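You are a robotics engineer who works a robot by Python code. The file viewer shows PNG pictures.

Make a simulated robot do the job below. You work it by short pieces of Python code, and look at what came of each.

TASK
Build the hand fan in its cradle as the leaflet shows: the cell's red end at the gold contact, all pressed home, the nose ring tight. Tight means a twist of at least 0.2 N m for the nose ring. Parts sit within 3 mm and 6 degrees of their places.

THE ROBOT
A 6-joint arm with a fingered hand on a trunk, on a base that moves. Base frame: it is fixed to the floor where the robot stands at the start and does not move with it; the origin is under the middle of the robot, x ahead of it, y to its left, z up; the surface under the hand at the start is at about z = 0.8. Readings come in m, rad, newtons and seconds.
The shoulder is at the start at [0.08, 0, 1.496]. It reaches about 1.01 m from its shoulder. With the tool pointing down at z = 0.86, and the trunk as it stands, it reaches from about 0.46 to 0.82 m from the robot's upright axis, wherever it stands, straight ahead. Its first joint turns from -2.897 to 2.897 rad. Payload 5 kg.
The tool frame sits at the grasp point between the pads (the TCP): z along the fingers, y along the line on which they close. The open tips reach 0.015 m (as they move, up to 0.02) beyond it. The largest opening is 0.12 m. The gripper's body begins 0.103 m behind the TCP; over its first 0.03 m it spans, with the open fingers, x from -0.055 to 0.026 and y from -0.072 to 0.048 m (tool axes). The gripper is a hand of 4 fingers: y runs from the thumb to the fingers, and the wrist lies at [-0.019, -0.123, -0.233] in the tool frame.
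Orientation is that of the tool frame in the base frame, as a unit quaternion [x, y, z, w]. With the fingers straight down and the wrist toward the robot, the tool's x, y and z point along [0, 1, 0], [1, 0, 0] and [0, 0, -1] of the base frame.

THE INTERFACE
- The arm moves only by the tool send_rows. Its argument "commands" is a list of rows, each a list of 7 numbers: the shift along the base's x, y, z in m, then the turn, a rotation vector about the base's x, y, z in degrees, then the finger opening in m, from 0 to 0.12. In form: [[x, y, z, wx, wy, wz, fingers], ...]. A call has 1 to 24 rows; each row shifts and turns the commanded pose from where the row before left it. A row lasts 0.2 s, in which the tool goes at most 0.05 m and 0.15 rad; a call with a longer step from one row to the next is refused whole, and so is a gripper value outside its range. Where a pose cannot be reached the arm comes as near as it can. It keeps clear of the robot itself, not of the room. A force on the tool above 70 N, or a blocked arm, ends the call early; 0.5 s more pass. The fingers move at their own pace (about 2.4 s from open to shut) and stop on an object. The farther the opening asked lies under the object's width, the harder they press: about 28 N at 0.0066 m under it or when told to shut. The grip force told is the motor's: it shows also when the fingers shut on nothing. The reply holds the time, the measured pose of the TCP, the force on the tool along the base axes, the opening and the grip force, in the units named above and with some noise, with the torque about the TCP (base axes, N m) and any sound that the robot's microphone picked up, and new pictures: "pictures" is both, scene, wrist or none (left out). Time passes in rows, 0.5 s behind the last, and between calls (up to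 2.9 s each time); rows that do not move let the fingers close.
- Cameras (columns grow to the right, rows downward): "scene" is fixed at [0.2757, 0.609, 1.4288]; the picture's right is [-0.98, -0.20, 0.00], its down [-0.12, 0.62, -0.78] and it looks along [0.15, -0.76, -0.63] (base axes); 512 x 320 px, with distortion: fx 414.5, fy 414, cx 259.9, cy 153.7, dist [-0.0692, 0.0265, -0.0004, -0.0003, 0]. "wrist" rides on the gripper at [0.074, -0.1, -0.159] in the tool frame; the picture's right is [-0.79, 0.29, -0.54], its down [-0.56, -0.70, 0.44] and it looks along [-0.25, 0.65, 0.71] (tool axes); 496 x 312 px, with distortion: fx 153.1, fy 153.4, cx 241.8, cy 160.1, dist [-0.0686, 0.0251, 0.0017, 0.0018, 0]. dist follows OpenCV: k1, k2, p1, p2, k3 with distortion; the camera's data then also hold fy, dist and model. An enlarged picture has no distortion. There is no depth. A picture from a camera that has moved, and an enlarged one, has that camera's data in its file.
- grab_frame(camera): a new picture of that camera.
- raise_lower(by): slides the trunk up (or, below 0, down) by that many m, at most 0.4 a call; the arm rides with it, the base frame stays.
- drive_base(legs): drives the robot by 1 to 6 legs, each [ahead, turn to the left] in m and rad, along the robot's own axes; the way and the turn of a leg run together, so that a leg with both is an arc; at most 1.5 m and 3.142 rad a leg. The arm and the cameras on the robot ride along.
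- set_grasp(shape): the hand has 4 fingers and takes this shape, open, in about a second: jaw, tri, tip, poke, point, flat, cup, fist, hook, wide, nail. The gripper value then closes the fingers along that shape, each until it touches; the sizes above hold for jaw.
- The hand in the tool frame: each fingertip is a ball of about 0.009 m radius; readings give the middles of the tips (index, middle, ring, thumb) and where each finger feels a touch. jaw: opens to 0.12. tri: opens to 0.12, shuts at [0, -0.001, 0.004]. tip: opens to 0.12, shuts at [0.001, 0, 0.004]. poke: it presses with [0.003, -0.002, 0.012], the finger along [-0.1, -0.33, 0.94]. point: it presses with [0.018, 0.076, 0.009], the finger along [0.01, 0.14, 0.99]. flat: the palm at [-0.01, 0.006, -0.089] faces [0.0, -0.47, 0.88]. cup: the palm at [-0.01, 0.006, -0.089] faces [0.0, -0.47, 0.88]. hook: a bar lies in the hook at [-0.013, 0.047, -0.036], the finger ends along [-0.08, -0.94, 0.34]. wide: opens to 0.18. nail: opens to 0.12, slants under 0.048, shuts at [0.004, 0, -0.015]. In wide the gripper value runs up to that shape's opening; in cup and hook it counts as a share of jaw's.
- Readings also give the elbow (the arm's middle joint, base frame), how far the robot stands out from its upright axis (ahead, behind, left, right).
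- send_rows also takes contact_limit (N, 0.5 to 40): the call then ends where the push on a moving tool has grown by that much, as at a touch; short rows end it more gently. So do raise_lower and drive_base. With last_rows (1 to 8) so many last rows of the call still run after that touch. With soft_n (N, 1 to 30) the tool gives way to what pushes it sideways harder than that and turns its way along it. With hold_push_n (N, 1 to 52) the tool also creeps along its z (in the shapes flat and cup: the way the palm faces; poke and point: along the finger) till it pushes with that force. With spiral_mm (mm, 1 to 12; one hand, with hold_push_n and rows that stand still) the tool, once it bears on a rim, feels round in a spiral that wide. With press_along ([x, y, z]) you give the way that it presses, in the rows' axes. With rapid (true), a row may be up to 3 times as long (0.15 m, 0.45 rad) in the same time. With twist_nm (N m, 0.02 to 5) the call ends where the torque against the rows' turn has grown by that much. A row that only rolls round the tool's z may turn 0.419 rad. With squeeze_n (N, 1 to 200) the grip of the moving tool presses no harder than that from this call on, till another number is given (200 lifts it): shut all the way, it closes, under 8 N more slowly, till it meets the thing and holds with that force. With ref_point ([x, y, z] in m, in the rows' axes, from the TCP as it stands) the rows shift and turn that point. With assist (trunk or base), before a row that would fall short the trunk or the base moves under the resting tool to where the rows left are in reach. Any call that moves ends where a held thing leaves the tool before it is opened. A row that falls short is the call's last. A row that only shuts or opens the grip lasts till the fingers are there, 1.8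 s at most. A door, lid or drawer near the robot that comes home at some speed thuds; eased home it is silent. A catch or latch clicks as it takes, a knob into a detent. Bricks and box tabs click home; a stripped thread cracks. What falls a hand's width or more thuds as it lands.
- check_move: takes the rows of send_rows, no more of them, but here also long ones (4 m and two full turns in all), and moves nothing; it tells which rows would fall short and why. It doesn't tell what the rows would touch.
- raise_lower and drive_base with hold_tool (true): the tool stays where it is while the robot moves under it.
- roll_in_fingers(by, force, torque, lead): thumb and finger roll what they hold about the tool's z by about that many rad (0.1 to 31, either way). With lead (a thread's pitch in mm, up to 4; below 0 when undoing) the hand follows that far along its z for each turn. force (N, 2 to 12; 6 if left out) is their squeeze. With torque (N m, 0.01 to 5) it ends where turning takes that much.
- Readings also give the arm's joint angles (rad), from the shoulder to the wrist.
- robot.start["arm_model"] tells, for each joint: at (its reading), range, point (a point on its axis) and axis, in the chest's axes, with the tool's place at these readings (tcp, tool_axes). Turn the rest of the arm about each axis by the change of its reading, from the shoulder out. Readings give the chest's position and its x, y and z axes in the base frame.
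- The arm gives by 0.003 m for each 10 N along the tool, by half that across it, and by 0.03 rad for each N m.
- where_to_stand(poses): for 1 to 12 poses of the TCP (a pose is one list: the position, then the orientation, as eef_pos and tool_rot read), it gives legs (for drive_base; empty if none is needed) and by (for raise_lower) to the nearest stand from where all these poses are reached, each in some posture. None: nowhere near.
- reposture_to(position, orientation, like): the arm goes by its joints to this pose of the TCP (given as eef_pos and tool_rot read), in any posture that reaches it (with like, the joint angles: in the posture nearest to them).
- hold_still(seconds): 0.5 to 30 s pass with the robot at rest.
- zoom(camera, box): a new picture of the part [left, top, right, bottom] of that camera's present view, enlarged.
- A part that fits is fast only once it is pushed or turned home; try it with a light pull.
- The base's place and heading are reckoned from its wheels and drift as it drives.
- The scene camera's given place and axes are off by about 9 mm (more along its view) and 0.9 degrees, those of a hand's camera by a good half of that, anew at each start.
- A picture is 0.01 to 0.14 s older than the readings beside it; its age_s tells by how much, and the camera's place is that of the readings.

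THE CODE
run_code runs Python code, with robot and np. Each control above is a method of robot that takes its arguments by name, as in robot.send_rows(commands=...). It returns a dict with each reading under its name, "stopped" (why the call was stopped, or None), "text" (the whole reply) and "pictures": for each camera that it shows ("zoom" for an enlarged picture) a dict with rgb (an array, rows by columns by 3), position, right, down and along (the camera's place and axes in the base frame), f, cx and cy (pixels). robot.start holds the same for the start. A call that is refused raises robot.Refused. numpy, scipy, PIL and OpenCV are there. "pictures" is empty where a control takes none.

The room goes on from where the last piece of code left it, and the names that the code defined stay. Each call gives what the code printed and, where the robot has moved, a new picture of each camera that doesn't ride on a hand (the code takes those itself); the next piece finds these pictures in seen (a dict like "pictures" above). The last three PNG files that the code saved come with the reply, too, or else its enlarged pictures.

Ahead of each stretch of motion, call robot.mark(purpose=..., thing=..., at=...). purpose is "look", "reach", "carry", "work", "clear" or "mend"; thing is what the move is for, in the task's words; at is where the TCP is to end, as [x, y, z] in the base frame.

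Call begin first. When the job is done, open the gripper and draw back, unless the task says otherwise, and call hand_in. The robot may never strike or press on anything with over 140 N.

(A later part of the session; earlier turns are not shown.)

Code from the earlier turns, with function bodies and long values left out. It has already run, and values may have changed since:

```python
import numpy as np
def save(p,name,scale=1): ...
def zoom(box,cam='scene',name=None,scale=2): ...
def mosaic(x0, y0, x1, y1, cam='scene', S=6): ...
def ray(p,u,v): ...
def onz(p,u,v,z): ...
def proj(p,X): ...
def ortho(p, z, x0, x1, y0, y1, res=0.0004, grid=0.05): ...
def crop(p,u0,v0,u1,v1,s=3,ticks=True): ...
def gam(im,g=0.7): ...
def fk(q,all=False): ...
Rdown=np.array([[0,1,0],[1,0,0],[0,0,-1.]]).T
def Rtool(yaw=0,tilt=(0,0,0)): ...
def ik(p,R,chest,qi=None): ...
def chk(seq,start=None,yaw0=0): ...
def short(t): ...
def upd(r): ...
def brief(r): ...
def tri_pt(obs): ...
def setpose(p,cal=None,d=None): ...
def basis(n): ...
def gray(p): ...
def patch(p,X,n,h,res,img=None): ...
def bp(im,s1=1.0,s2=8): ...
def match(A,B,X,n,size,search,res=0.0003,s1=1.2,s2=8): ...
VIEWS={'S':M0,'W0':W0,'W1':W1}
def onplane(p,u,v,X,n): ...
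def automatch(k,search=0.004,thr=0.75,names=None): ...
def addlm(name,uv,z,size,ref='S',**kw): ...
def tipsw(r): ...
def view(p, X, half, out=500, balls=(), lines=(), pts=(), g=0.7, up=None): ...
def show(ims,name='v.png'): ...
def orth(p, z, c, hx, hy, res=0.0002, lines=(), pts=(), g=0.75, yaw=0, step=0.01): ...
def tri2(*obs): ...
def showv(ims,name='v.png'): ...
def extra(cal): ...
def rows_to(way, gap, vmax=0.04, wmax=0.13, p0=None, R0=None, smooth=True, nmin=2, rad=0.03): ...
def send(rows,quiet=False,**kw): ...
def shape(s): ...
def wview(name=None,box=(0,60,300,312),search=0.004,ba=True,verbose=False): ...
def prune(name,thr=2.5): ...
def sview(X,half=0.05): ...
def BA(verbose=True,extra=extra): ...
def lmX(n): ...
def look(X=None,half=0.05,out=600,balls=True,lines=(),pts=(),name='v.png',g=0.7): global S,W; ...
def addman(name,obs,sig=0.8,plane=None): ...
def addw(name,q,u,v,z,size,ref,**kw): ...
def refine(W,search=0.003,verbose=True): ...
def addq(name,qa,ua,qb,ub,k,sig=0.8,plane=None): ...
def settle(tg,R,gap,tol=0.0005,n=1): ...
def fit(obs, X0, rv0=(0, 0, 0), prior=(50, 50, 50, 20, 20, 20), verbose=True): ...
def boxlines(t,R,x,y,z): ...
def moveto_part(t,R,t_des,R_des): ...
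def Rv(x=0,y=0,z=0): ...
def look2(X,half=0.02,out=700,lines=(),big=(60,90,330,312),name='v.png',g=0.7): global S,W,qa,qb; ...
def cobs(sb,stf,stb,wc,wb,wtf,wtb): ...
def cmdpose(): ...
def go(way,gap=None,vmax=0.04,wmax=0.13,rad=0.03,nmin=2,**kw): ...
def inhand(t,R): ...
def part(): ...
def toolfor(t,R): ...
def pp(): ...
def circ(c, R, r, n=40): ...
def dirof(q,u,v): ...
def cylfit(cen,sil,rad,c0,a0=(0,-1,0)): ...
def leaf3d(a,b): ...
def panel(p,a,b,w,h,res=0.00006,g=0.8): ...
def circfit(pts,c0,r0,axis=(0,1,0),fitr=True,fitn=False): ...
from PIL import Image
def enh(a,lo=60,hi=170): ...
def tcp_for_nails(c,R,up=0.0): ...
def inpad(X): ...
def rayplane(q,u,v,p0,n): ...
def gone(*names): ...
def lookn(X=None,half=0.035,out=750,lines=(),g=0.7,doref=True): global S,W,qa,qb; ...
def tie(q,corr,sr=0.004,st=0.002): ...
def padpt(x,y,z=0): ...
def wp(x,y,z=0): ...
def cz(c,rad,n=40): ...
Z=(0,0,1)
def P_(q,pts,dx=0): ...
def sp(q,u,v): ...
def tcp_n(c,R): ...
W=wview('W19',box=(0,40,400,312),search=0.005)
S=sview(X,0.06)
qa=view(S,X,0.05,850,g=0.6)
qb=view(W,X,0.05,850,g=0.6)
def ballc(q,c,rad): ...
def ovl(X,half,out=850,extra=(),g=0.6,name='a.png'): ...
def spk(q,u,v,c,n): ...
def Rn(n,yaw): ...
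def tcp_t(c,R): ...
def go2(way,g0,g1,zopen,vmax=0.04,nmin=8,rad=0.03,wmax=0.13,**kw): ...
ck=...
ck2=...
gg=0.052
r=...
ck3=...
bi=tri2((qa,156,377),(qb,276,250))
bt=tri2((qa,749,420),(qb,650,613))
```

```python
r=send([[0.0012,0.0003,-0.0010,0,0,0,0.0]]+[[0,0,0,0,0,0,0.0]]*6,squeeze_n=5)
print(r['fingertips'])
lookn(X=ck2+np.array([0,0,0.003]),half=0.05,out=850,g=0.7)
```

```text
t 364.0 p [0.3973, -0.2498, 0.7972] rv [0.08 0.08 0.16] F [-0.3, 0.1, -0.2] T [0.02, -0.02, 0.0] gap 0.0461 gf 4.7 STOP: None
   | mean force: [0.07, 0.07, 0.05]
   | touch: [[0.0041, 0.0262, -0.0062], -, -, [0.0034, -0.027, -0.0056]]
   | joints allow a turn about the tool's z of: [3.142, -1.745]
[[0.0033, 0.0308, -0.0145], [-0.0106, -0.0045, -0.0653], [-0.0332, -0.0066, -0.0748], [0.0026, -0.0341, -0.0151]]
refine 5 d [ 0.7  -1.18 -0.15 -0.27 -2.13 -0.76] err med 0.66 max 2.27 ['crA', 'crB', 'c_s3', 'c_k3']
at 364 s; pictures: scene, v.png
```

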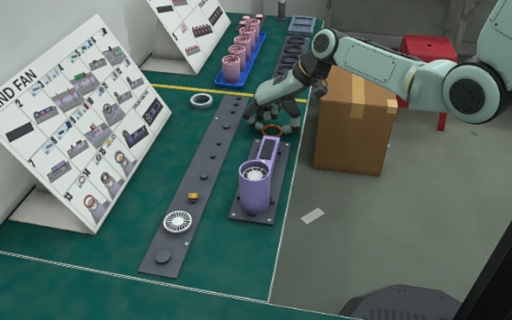

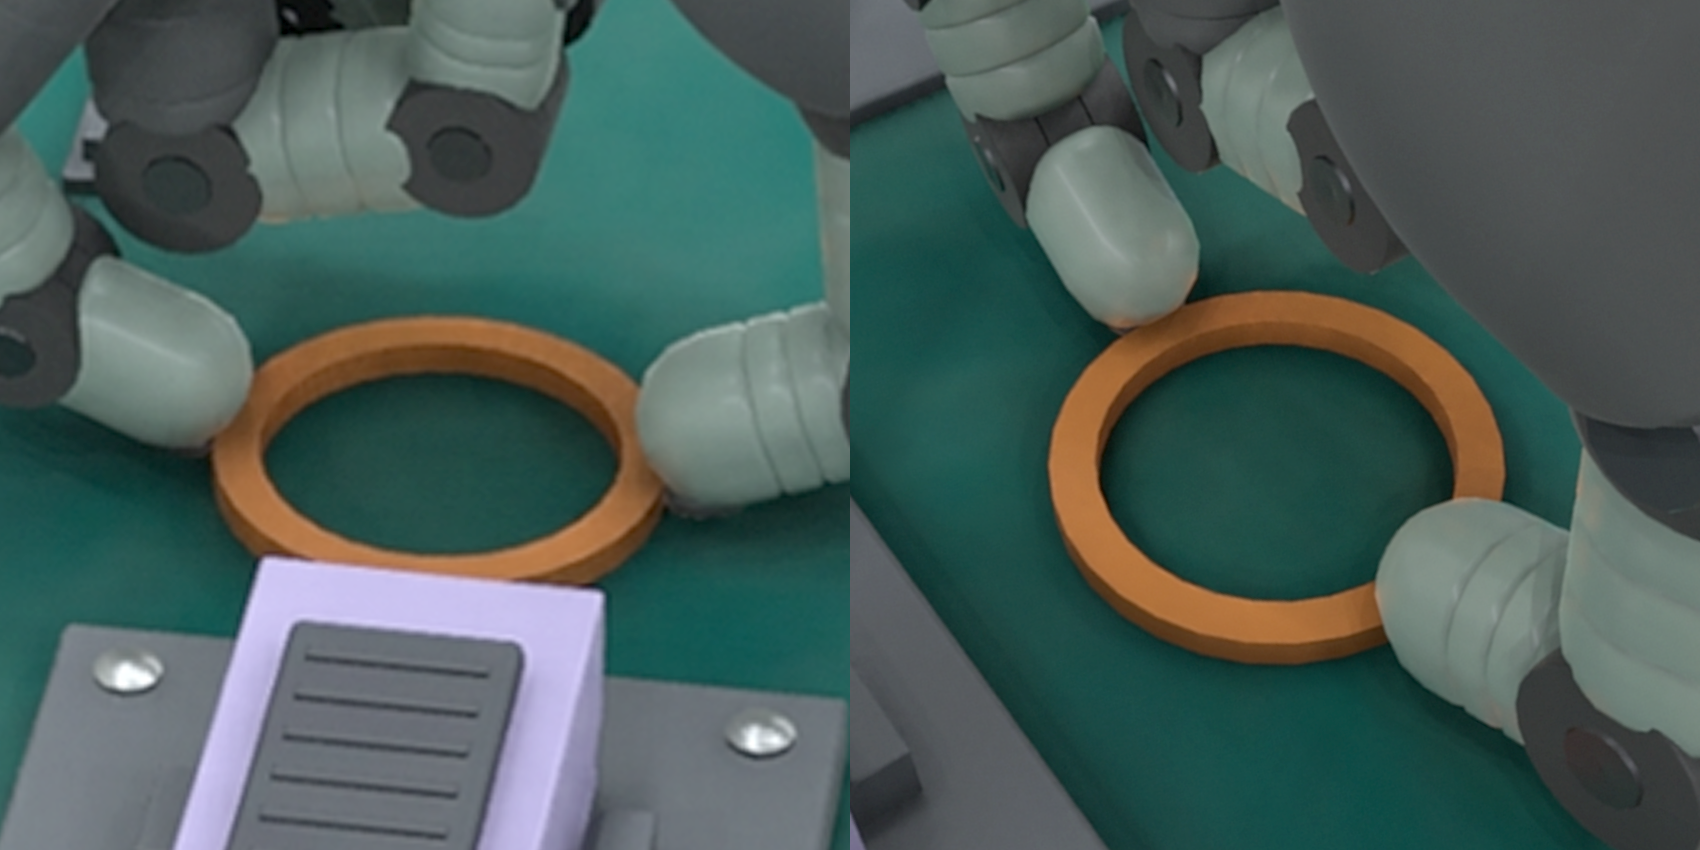

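```python
robot.mark(purpose='carry',thing='gasket',at=[0.3883,0.004,0.890])
r=send([[0,0,0.004,0,0,0,0],[0,0,0.008,0,0,0,0]])
if r['grasp_force']>3 and not r['stopped']:
    r=go([np.array([0.397,-0.249,0.86]),np.array([0.392,-0.12,0.92]),np.array([0.388,0.002,0.92]),(np.array([0.3875,0.0035,0.898]),Rv(0,-0.8,0)@Rdown)],gap=0,vmax=0.033,nmin=10)
    r=send([[0,0,0,0,0,0,0]])
    lookn(X=np.array([0.388,0.008,0.898]),half=0.04,out=850,g=0.8)
else: lookn(X=ck+np.array([0,0,0.008]),half=0.05,out=850,g=0.7)
```

```text
t 364.9 p [0.3968, -0.2504, 0.8104] rv [0. 0. 0.] F [-0.9, 0.1, 0.3] T [0.0, 0.01, 0.02] gap 0.0461 gf 5.4 STOP: None
   | touch: [[0.0045, 0.0254, -0.0057], -, -, [0.003, -0.0269, -0.005]]
   | joints allow a turn about the tool's z of: [3.316, -1.92]
t 367.9 p [0.3878, 0.0047, 0.8971] rv [ 0.08 -0.73 -0.16] F [0.8, 0.1, -0.6] T [0.02, -0.02, 0.02] gap 0.0461 gf 4.9 STOP: None
   | touch: [[0.0034, 0.0258, -0.006], -, -, [0.0032, -0.0271, -0.0051]]
   | joints allow a turn about the tool's z of: [1.745, -1.745]
t 368.1 p [0.3877, 0.0046, 0.8971] rv [ 0.08 -0.73 -0.16] F [-0.3, 0.1, 0.0] T [-0.01, 0.02, -0.01] gap 0.0461 gf 4.9 STOP: None
   | mean force: [-0.34, 0.22, 0.12]
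   | touch: [[0.0046, 0.0264, -0.0056], -, -, [0.0035, -0.0271, -0.0044]]
   | joints allow a turn about the tool's z of: [1.745, -1.745]
refine 57 d [-0.02 -0.55 -0.14 -0.53 -0.36 -1.05] err med 0.30 max 2.66 ['stripB', 'stripC', 'stripD', 'crB', 'crC', 'mat19', 'c_s1', 'c_s2', 'c_s3', 'c_k1', 'c_k2', 'c_k3']
at 368 s; pictures: scene, v.png
```

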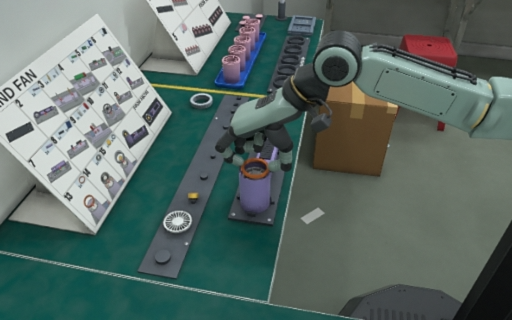

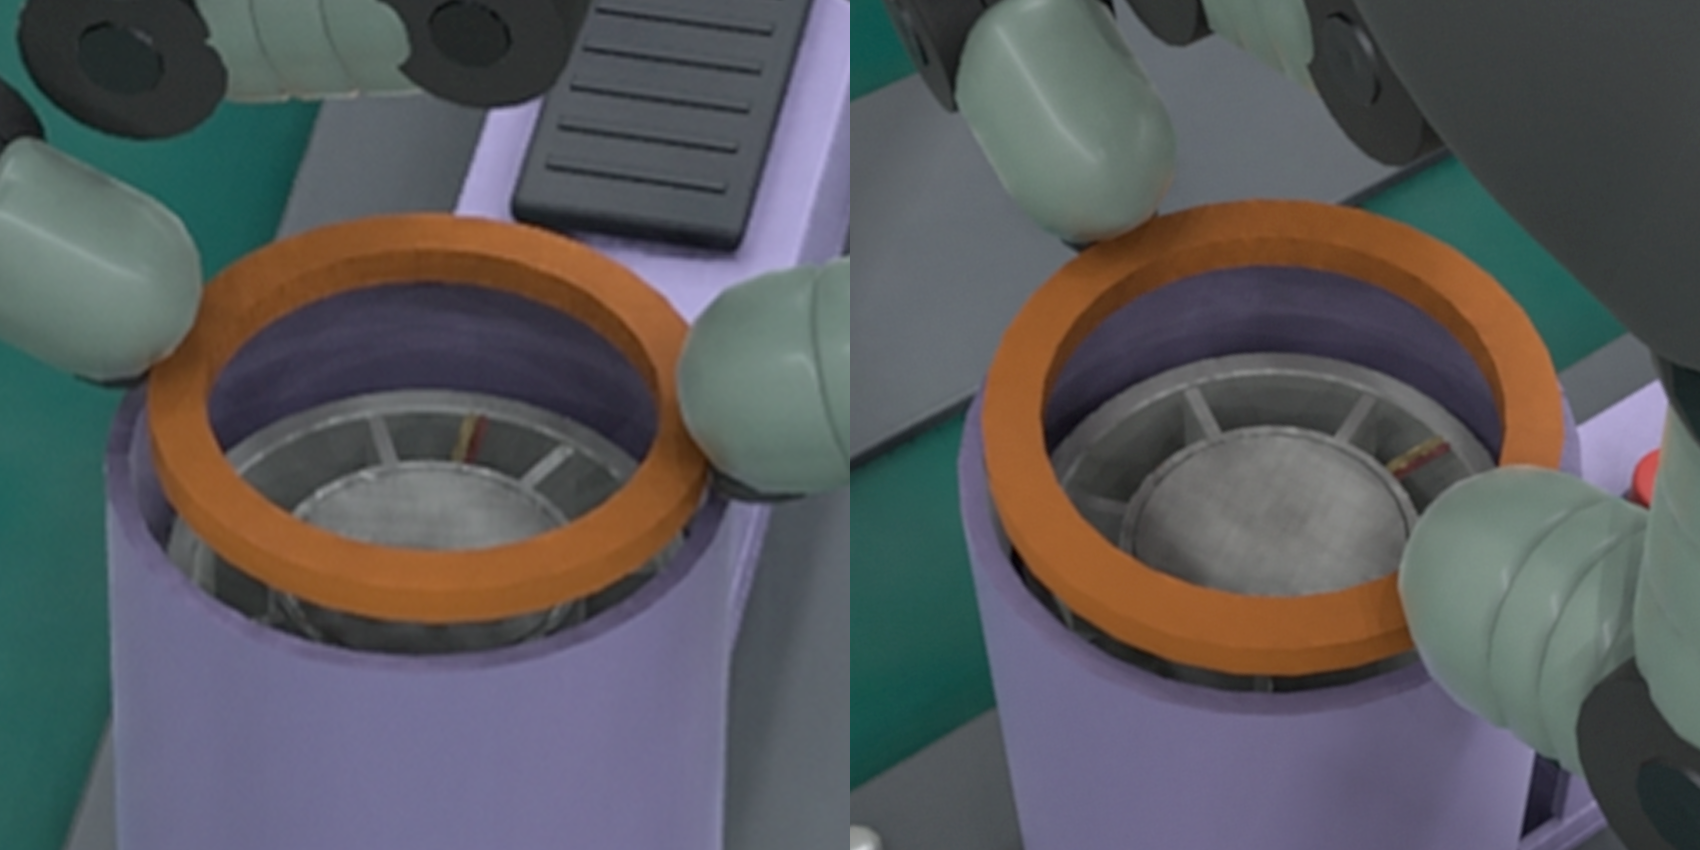

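```python
X0=np.array([0.388,0.008,0.902])
c3,r3,n3=circfit(P_(qa,[(430,213),(149,400),(430,590),(240,540),(630,535),(250,257),(610,255)])+P_(qb,[(1270,199),(982,420),(1563,425),(1270,647),(1080,588),(1460,248)],850),X0,26.95,Z,False,True)
c2,r2,n2=circfit(P_(qa,[(430,249),(208,400),(657,400),(430,550),(290,512),(575,515)])+P_(qb,[(1270,238),(1042,415),(1505,415),(1275,598),(1120,549)],850),X0,21.3,Z,True,True)
cro,_,_=circfit(P_(qa,[(105,460),(420,671),(200,608),(640,612),(730,490)])+P_(qb,[(958,465),(1270,715),(1060,648),(1581,460),(1400,694)],850),np.array([0.3885,0.0077,0.8938]),29.8,Z,False,False)
cri,_,_=circfit(P_(qa,[(420,654),(215,594),(620,600)])+P_(qb,[(1270,693),(1080,633),(1400,668),(1010,555)],850),np.array([0.3885,0.0077,0.8938]),27.35,Z,False,False)
```

```text
circ [0.3872 0.0086 0.9023] r 26.95 n [-0.002 -0.007  1.   ] sd [0.09 0.14 0.15 0.   0.39 0.26] rms 0.25
circ [0.387  0.0089 0.9026] r 21.15 n [-0.025  0.003  1.   ] sd [0.1  0.16 0.17 0.07 0.71 0.58] rms 0.18
circ [0.3884 0.0081 0.8943] r 29.80 n [-0. -0.  1.] sd [0.09 0.14 0.18 0.   0.   0.  ] rms 0.19
circ [0.3883 0.0079 0.894 ] r 27.35 n [-0.  0.  1.] sd [0.12 0.16 0.21 0.   0.   0.  ] rms 0.10
at 368 s; pictures: none, as the robot has not moved
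```

```python
r=send([[0.0008,-0.0004,-0.0016,0,0.2,0,0],[0.0007,-0.0003,-0.0016,0,0.2,0,0],[0,0,0,0,0,0,0]],contact_limit=2)
lookn(X=np.array([0.3884,0.008,0.896]),half=0.036,out=850,g=0.7)
```

```text
t 368.9 p [0.3893, 0.0026, 0.8938] rv [ 0.16 -0.65 -0.16] F [0.5, 0.7, -0.5] T [0.04, -0.01, 0.0] gap 0.0461 gf 5.4 STOP: None
   | touch: [[0.0044, 0.0262, -0.0058], -, -, [0.0029, -0.0271, -0.0053]]
   | joints allow a turn about the tool's z of: [1.745, -1.745]
refine 58 d [ 0.3   0.12  0.03 -1.84 -1.44 -0.69] err med 0.29 max 2.88 ['stripB', 'stripC', 'stripD', 'crB', 'crC', 'mat19', 'c_s1', 'c_s2', 'c_s3', 'c_k1', 'c_k2', 'c_k3']
at 369 s; pictures: scene, v.png
```

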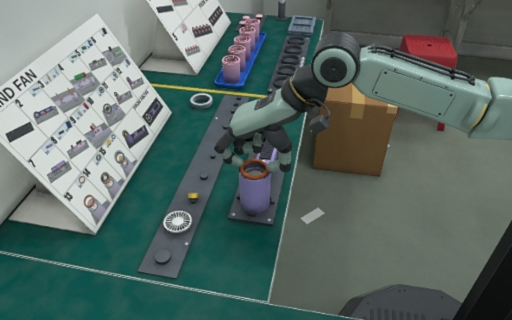

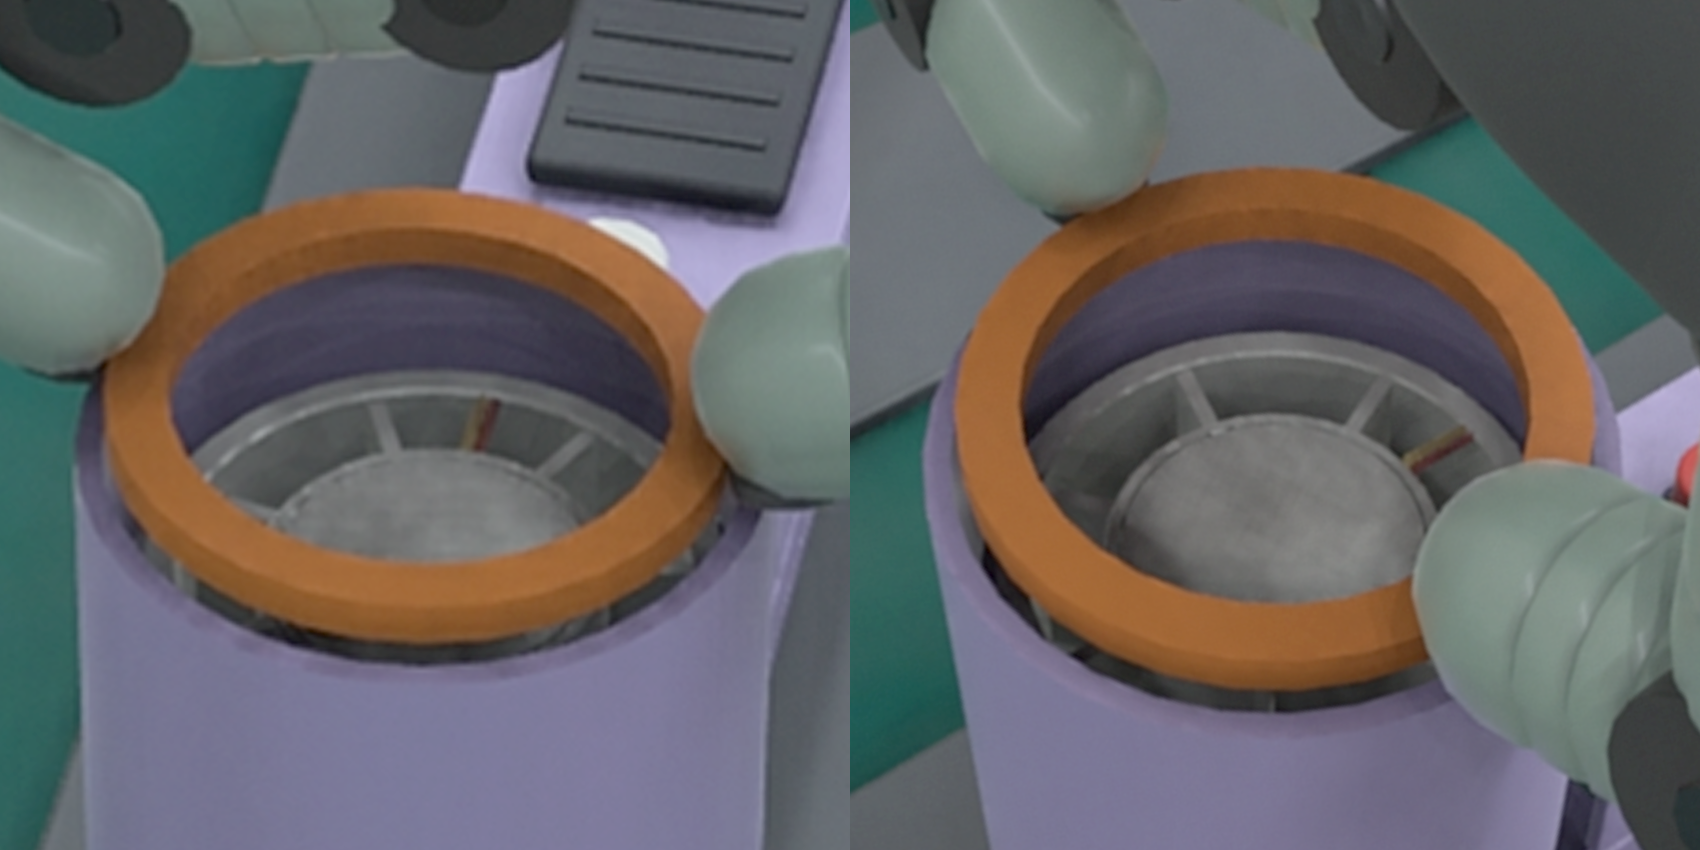

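```python
c3,r3,n3=circfit(P_(qa,[(420,186),(103,398),(420,607),(220,555),(630,555),(220,232),(620,235)])+P_(qb,[(1275,167),(955,410),(1596,410),(1275,662),(1070,598),(1480,217)],850),X0,26.95,Z,False,True)
c2,r2,n2=circfit(P_(qa,[(420,227),(169,400),(672,400),(420,563),(270,524),(575,528)])+P_(qb,[(1275,209),(1021,405),(1530,405),(1280,604),(1110,552)],850),X0,21.15,Z,False,True)
cro,_,_=circfit(P_(qa,[(73,450),(425,682),(180,612),(670,612),(762,500)])+P_(qb,[(922,465),(1272,738),(1030,660),(1622,450),(1420,712)],850),np.array([0.3885,0.0077,0.8938]),29.8,Z,False,False)
cri,_,_=circfit(P_(qa,[(425,663),(195,597),(650,598)])+P_(qb,[(1272,714),(1060,647),(1420,686),(985,565)],850),np.array([0.3885,0.0077,0.8938]),27.35,Z,False,False)
```

```text
circ [0.389  0.0071 0.8991] r 26.95 n [-0.015 -0.005  1.   ] sd [0.09 0.14 0.15 0.   0.4  0.26] rms 0.23
circ [0.3889 0.0075 0.8993] r 21.15 n [-0.032  0.005  0.999] sd [0.1  0.15 0.17 0.   0.73 0.43] rms 0.11
circ [0.3885 0.0082 0.8944] r 29.80 n [-0.  0.  1.] sd [0.09 0.14 0.18 0.   0.   0.  ] rms 0.18
circ [0.3883 0.0078 0.8939] r 27.35 n [0. 0. 1.] sd [0.12 0.16 0.21 0.   0.   0.  ] rms 0.17
at 369 s; pictures: none, as the robot has not moved
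```

```python
r=send([[-0.0003,0.0006,-0.0002,0,0,0,0]]+[[0,0,-0.0012,0,0,0,0]]*4,contact_limit=1.8)
lookn(X=np.array([0.3884,0.008,0.896]),half=0.036,out=850,g=0.7)
```

```text
t 370.5 p [0.3895, 0.0031, 0.8913] rv [ 0.16 -0.65 -0.16] F [-0.5, -0.2, 1.0] T [-0.03, 0.01, -0.03] gap 0.0432 gf 5.3 STOP: stopped in row 5: the force on the tool changed by as much as was asked; the commanded pose now lies on the row's line, as far along as the tool got
   | touch: [[0.0046, 0.0255, -0.0059], -, -, [0.0031, -0.0267, -0.0062]]
   | joints allow a turn about the tool's z of: [1.745, -1.745]
   | stopped in row 5: the force on the tool changed by as much as was asked; the commanded pose now lies on the row's line, as far along as the tool got
refine 57 d [-0.04  0.76 -0.47 -2.17 -1.49 -0.89] err med 0.29 max 2.82 ['stripB', 'stripC', 'stripD', 'crB', 'crC', 'mat19', 'c_s1', 'c_s2', 'c_s3', 'c_k1', 'c_k2', 'c_k3']
at 370 s; pictures: scene, v.png
```

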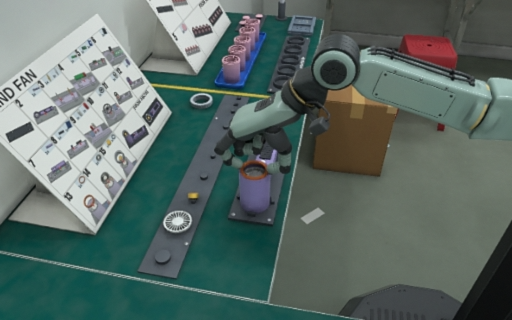

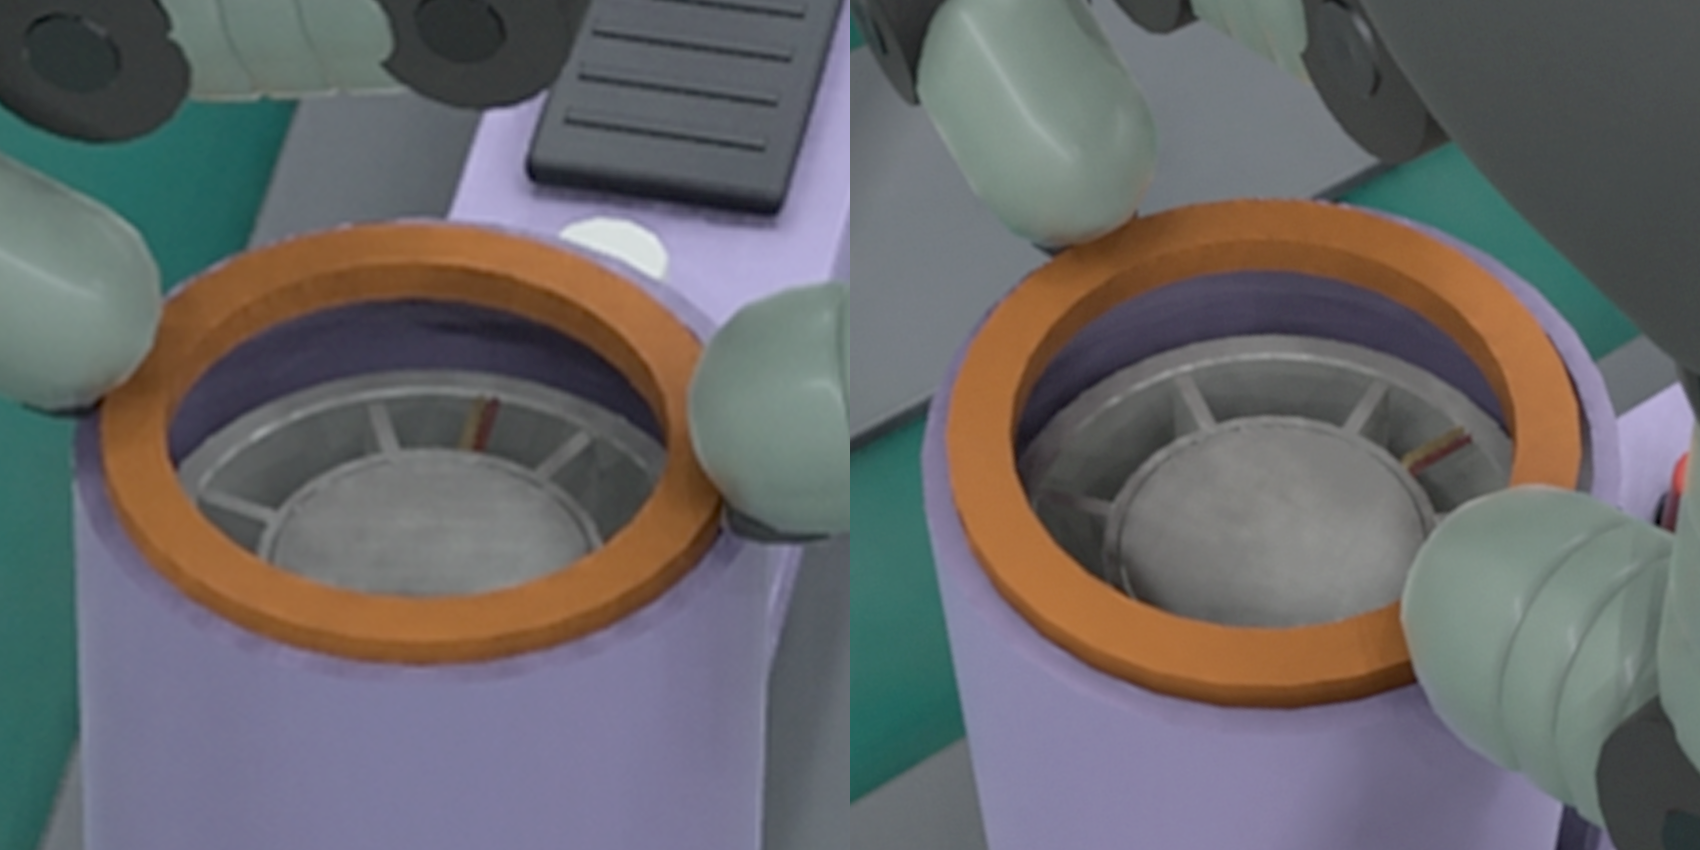

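```python
c3,r3,n3=circfit(P_(qa,[(415,223),(99,432),(420,643),(215,588),(630,590),(220,268),(620,272)])+P_(qb,[(1265,198),(946,440),(1582,440),(1270,686),(1065,624),(1470,250)],850),X0,26.95,Z,False,True)
c2,r2,n2=circfit(P_(qa,[(415,263),(166,435),(667,435),(420,598),(270,561),(570,564)])+P_(qb,[(1265,241),(1011,435),(1516,435),(1272,629),(1105,581)],850),X0,21.15,Z,False,True)
X=np.array([0.3884,0.008,0.896])+np.array([0.022,0.004,0])
Image.fromarray(np.hstack([view(S,X,0.016,800,g=0.6)['rgb'],view(W,X,0.016,800,g=0.6)['rgb']]).astype(np.uint8)).save('a.png')
```

```text
circ [0.3891 0.0082 0.896 ] r 26.95 n [-0.015 -0.01   1.   ] sd [0.09 0.14 0.15 0.   0.4  0.26] rms 0.31
circ [0.389  0.0086 0.8963] r 21.15 n [-0.03  -0.001  1.   ] sd [0.1  0.15 0.17 0.   0.72 0.43] rms 0.12
at 370 s; pictures: a.png
```

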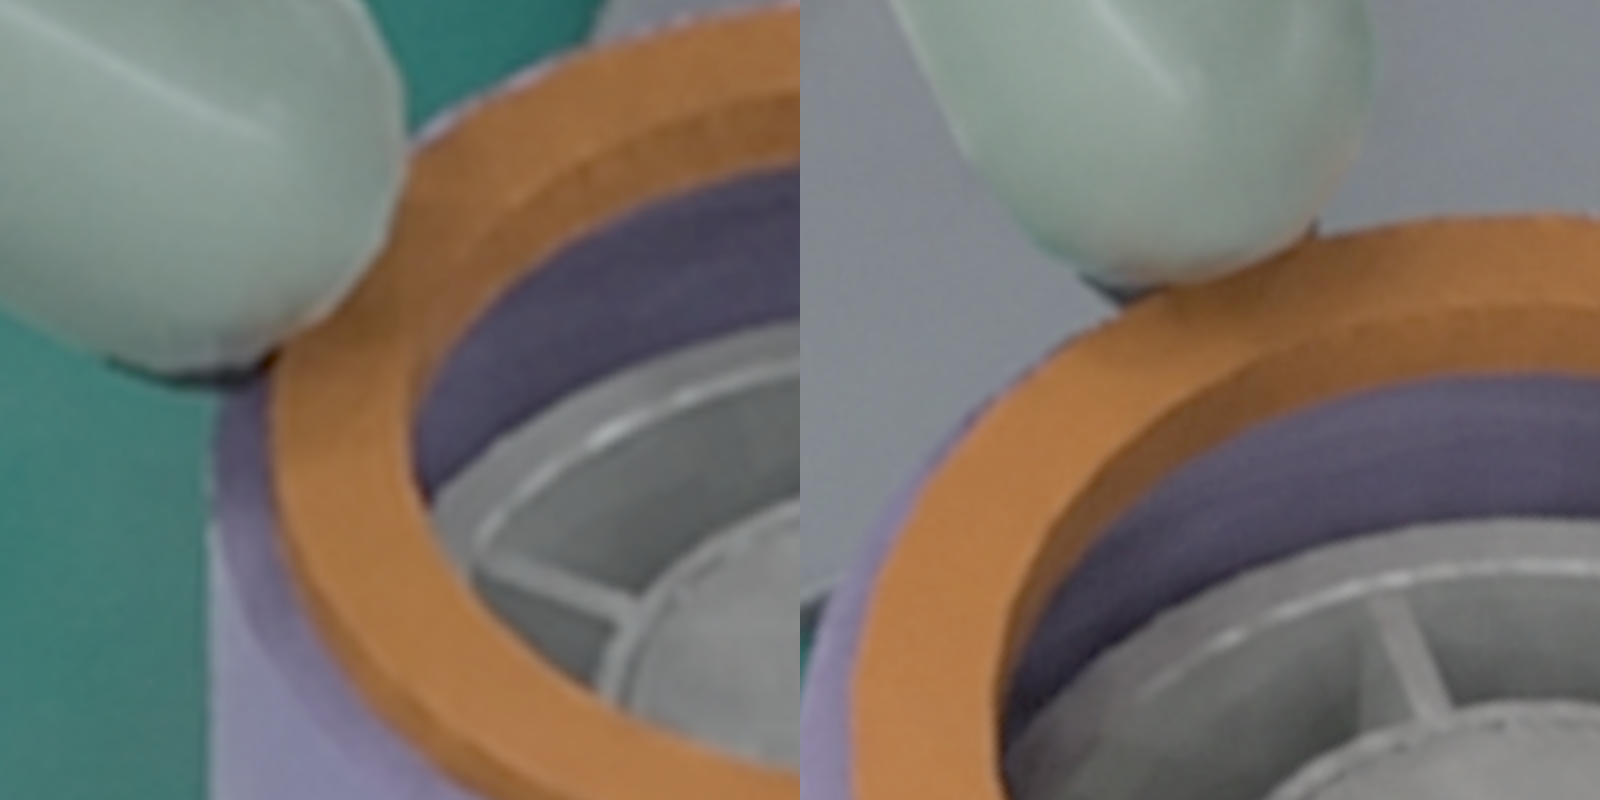

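```python
r=send([[-0.0003,0,0.001,0,0,0,0.0495],[0,0,0,0,0,0,0.0495],[0,0,0,0,0,0,0.0495]])
print(r['fingertips'])
lookn(X=np.array([0.3884,0.008,0.892]),half=0.036,out=850,g=0.7)
```

```text
t 371.5 p [0.3878, 0.004, 0.8934] rv [ 0.16 -0.81 -0.16] F [-0.7, -0.8, -0.1] T [-0.02, 0.01, 0.01] gap 0.0495 gf 0.0 STOP: None
   | mean force: [-0.13, -0.02, 0.23]
   | joints allow a turn about the tool's z of: [1.745, -1.745]
[[0.0025, 0.0344, -0.0125], [-0.0109, -0.0037, -0.0601], [-0.0333, -0.0086, -0.0689], [0.0017, -0.0363, -0.0152]]
refine 57 d [ 0.62 -0.29 -1.74 -2.13  0.97 -0.83] err med 0.31 max 2.79 ['stripB', 'stripC', 'stripD', 'crB', 'crC', 'mat19', 'c_s1', 'c_s2', 'c_s3', 'c_k1', 'c_k2', 'c_k3']
at 371 s; pictures: scene, v.png
```

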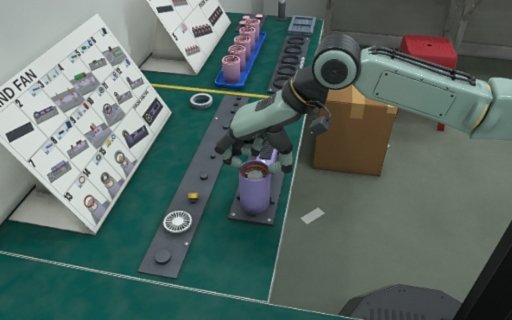

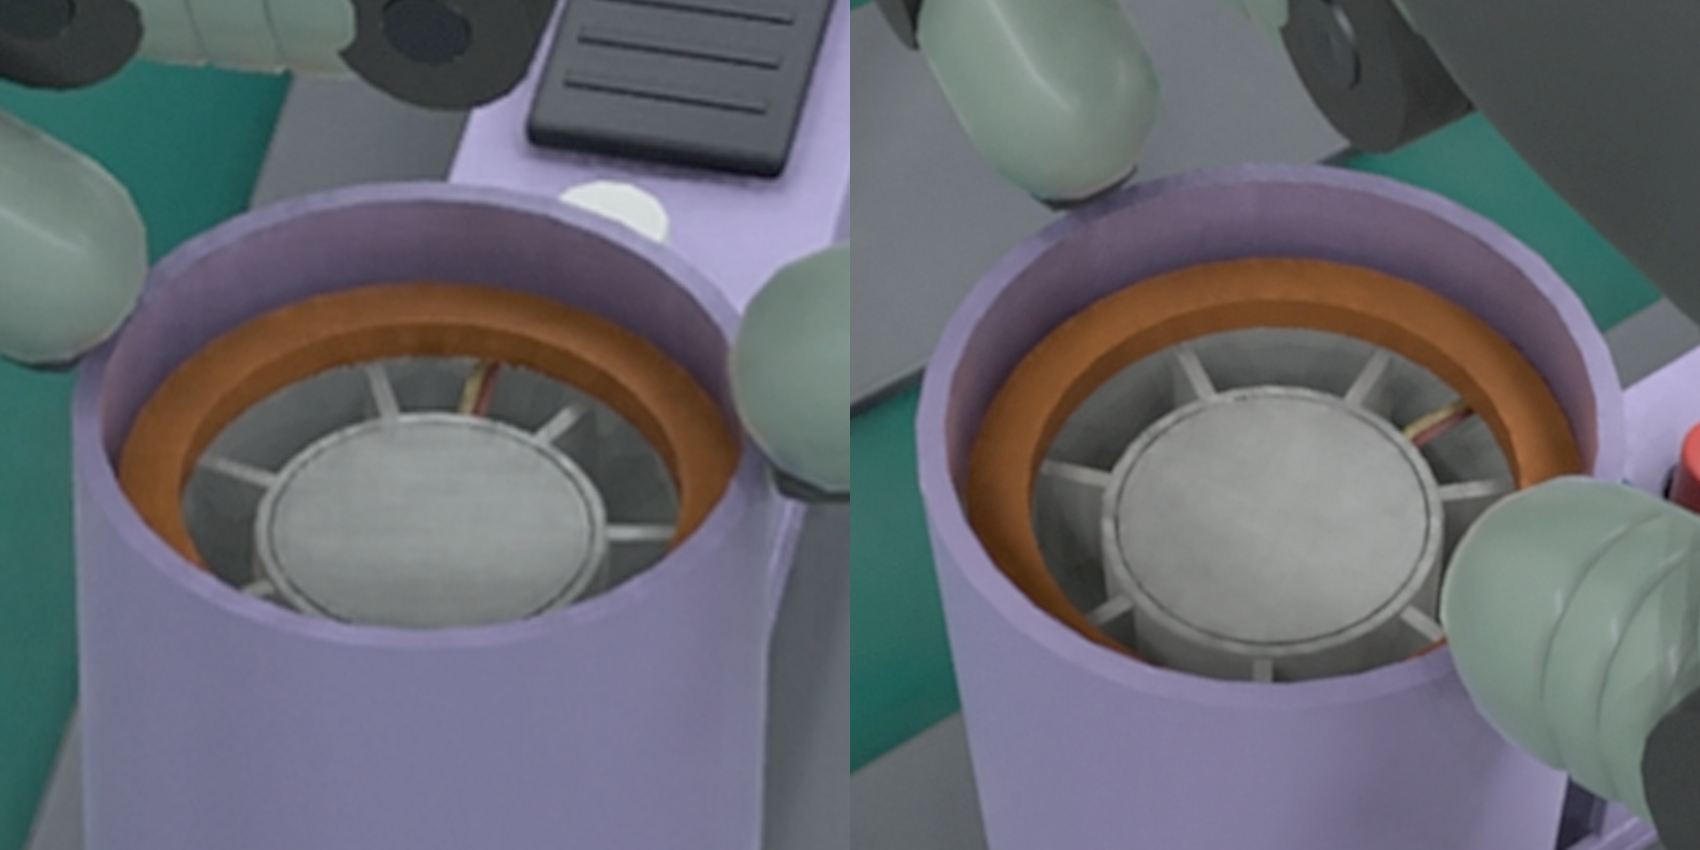

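```python
c2,r2,n2=circfit(P_(qa,[(425,323),(180,495),(680,500),(260,366),(600,372)])+P_(qb,[(1275,298),(1029,490),(1522,480),(1110,355),(1440,352),(1090,618)],850),np.array([0.3884,0.008,0.8845]),21.15,Z,False,True)
print(tri2((qa,432,526),(qb,423,521)))
cro,_,_=circfit(P_(qa,[(73,410),(425,648),(180,575),(670,577),(425,181),(230,220)])+P_(qb,[(917,435),(1272,708),(1030,630),(1626,430),(1275,164)],850),np.array([0.3885,0.0077,0.8938]),29.8,Z,False,False)
Xg=np.array([0.521,0.091,0.812]); Sg=sview(Xg,0.045)
Xc=np.array([0.515,0.017,0.812]); Sc=sview(Xc,0.03)
qg={k:view(p,Xg,0.034,750,g=0.9) for k,p in (('S',Sg),('W',W),('W19',VIEWS['W19']))}
Image.fromarray(np.hstack([q['rgb'] for q in qg.values()][:2]).astype(np.uint8)).save('a.png')
ims=[view(p,Xc,0.02,450,g=0.8)['rgb'] for p in (Sc,W,VIEWS['W10'],VIEWS['W14'],VIEWS['W11'],VIEWS['W3'],VIEWS['W0'],VIEWS['W16'])]
Image.fromarray(np.vstack([np.hstack(ims[:4]),np.hstack(ims[4:])]).astype(np.uint8)).save('b.png')
```

```text
circ [0.3879 0.0082 0.8849] r 21.15 n [-0.021  0.012  1.   ] sd [0.11 0.12 0.21 0.   0.92 0.81] rms 0.18
(array([0.3874, 0.009 , 0.8811]), np.float64(0.36))
circ [0.3884 0.008  0.8941] r 29.80 n [ 0. -0.  1.] sd [0.1  0.13 0.16 0.   0.   0.  ] rms 0.30
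at 371 s; pictures: a.png, b.png
```

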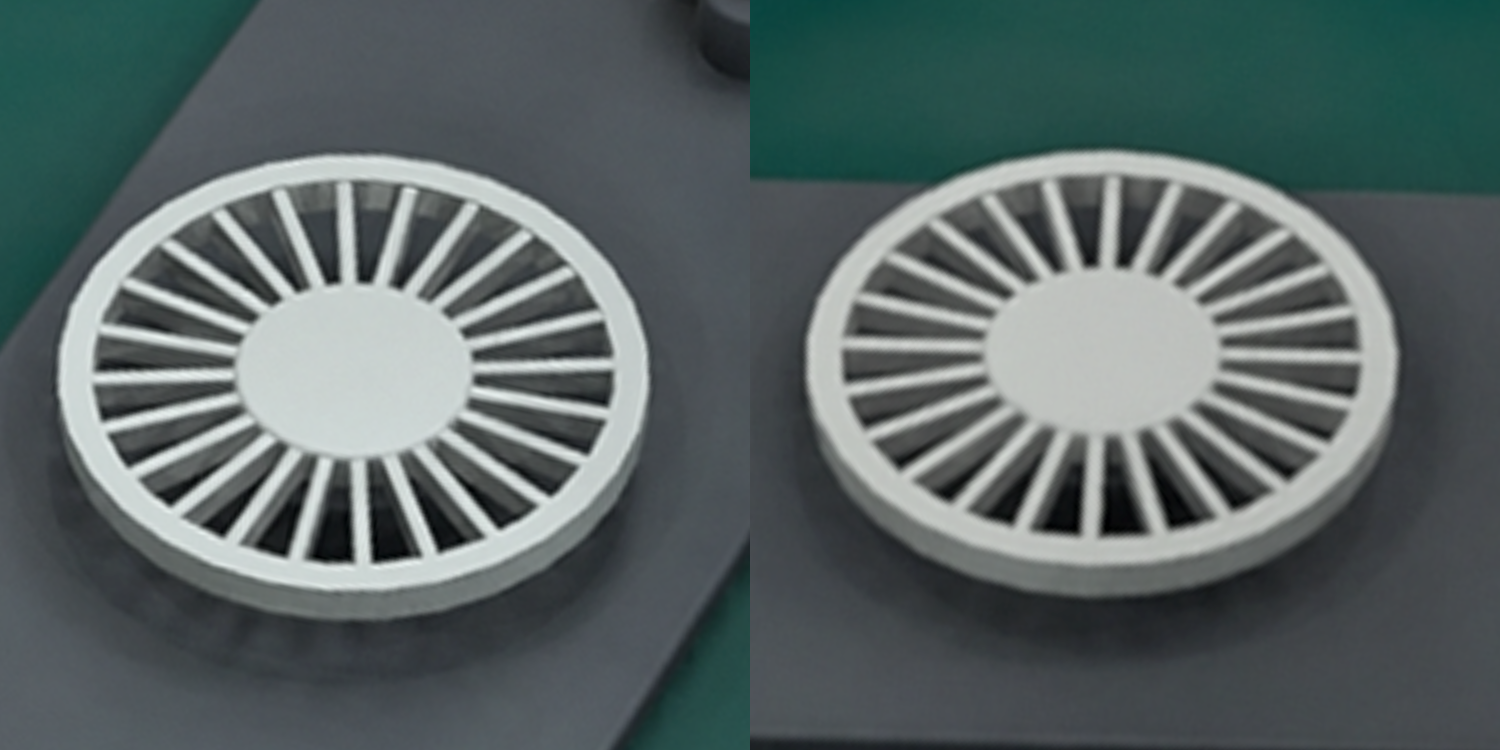

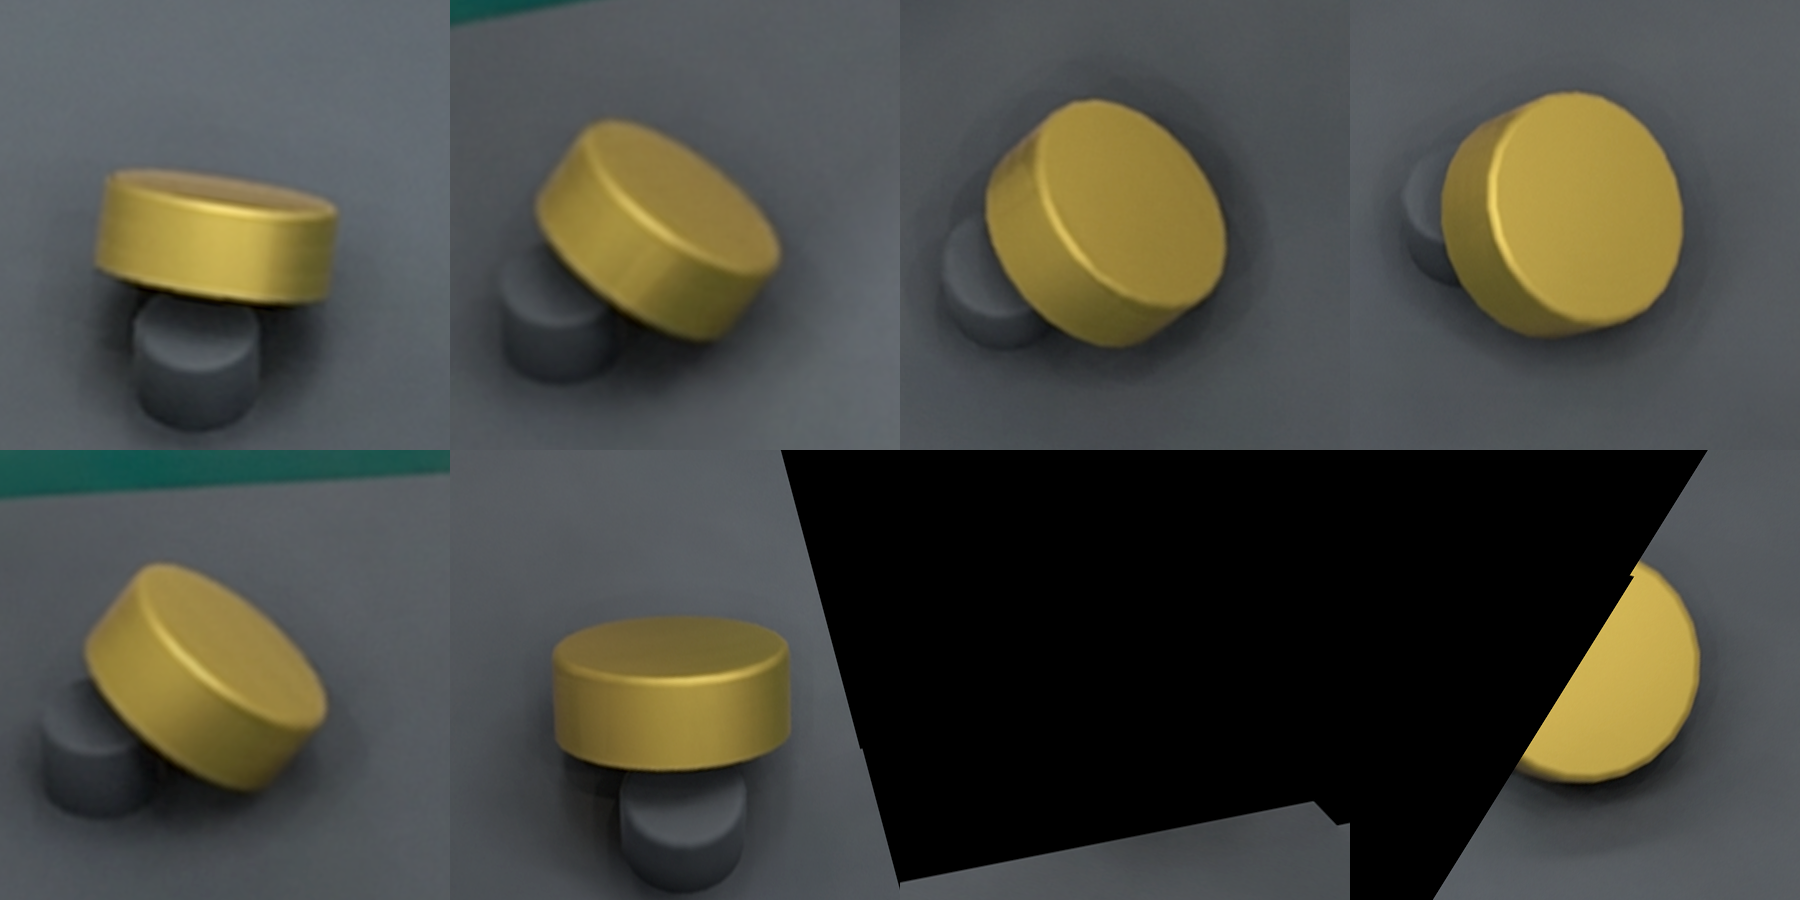

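```python
cw,rw,nw=circfit(P_(qg['S'],[(353,154),(58,370),(650,370),(355,591),(150,213),(560,211),(145,528),(565,527)])+P_(qg['W'],[(1103,150),(806,355),(1399,355),(1100,564),(900,203),(1310,205),(895,505),(1310,503)],750),Xg,26.7,Z,True,True)
cwb,_,_=circfit(P_(qg['S'],[(355,620),(200,588),(520,585)])+P_(qg['W'],[(1100,598),(950,572),(1260,565)],750),cw-[0,0,0.005],rw,Z,False,False)
def spk(q,u,v,c,n,m=15):
    X=rayplane(q,u,v,c,n); d=X-c; return round(float(np.degrees(np.arctan2(d[1],d[0]))%m),1)
print([spk(qg['S'],u,v,cw,nw) for u,v in [(344,183),(410,189),(612,365),(362,563),(95,379),(430,555)]],[spk(qg['W'],u-750,v,cw,nw) for u,v in [(1112,177),(1360,358),(1094,535),(843,344)]])
```

```text
circ [0.522  0.0932 0.8148] r 26.82 n [0.    0.002 1.   ] sd [0.09 0.07 0.1  0.06 0.38 0.35] rms 0.16
circ [0.5215 0.0933 0.811 ] r 26.82 n [ 0. -0.  1.] sd [0.24 0.16 0.27 0.   0.   0.  ] rms 0.10
[14.8, 14.4, 12.7, 14.2, 1.2, 14.1] [14.6, 12.5, 0.6, 1.5]
at 371 s; pictures: none, as the robot has not moved
```

```python
pg=np.array([0.5215,0.0895,0.8093])
robot.mark(purpose='reach',thing='front grille',at=pg.tolist())
gg=0.0525
r=go([np.array([0.389,0.005,0.913]),np.array([0.47,0.07,0.91]),np.array([0.518,0.088,0.87]),(pg+np.array([0,0,0.016]),Rdown)],gap=gg,nmin=9)
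r=send([[0,0,0,0,0,0,gg]])
print(r['fingertips'])
W=wview('W20',box=(0,40,400,312),search=0.005)
X=cw+np.array([0,0,0.008]); S=sview(X,0.06)
qa=view(S,X,0.05,850,g=0.8);qb=view(W,X,0.05,850,g=0.8)
Image.fromarray(np.hstack([qa['rgb'],qb['rgb']]).astype(np.uint8)).save('v.png')
```

```text
t 373.8 p [0.5232, 0.0883, 0.8237] rv [-0.32  0.32  0.49] F [0.3, -0.2, -0.5] T [0.02, 0.01, -0.02] gap 0.0514 gf 0.1 STOP: None
   | joints allow a turn about the tool's z of: [1.92, -1.92]
t 374.1 p [0.5227, 0.0883, 0.8235] rv [-0.24  0.24  0.4 ] F [-0.1, -0.5, 0.4] T [0.04, 0.04, -0.02] gap 0.0514 gf 0.0 STOP: None
   | mean force: [-0.15, -0.07, 0.47]
   | joints allow a turn about the tool's z of: [1.92, -1.92]
[[0.002, 0.0355, -0.0117], [-0.0105, -0.0041, -0.0558], [-0.0333, -0.0075, -0.0661], [0.0021, -0.0374, -0.0133]]
W20 matches 50 d [-0.41  0.52 -0.35 -0.44 -0.22 -0.82] he [ 5.18 -0.62  5.7   8.59  4.08 -0.61  1.38]
at 374 s; pictures: scene, v.png
```

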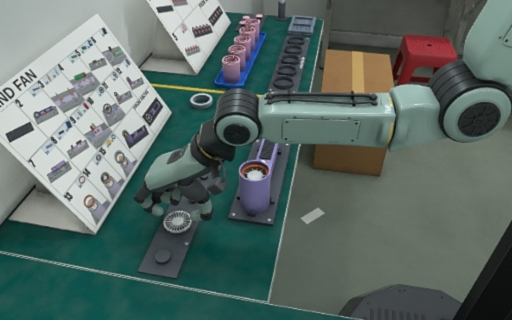

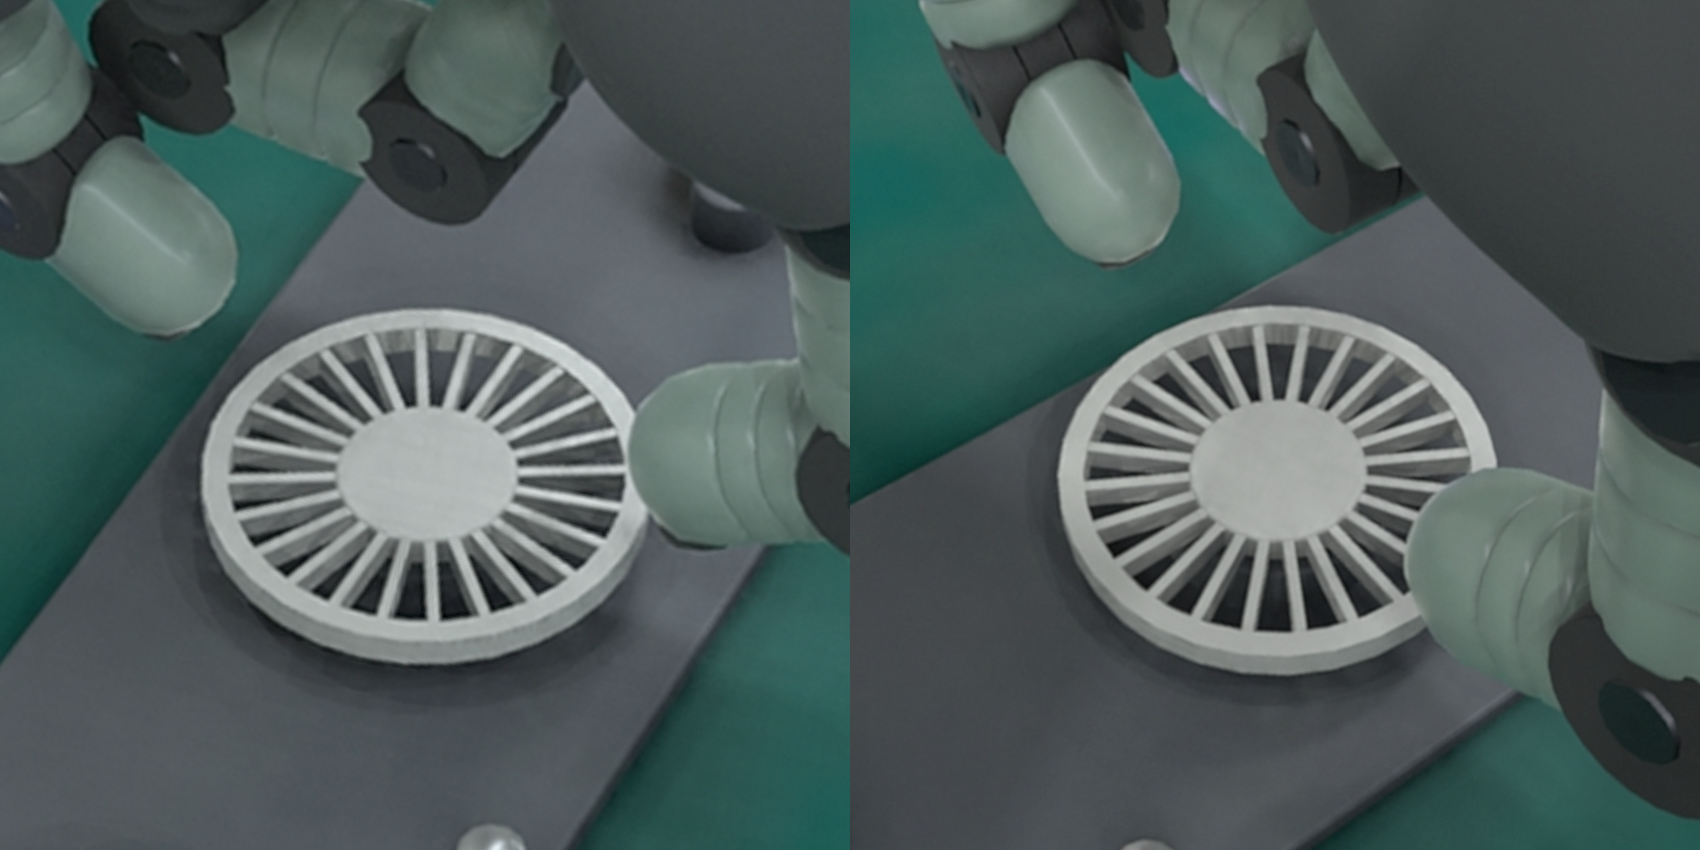

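```python
hub=tri2((qa,427,473),(qb,428,470)); bi=tri2((qa,162,260),(qb,258,190)); bt=tri2((qa,714,455),(qb,652,567))
print(hub,np.round((bi[0]-hub[0])*1e3,1),bi[1],np.round((bt[0]-hub[0])*1e3,1),bt[1])
ovl(X,0.05,extra=[cz(hub[0],0.0268)],g=0.8)
```

```text
(array([0.5219, 0.0928, 0.814 ]), np.float64(0.06)) [35.6 -0.3 19.2] 0.11 [-36.5  -1.1  20.7] 0.11
at 374 s; pictures: a.png
```

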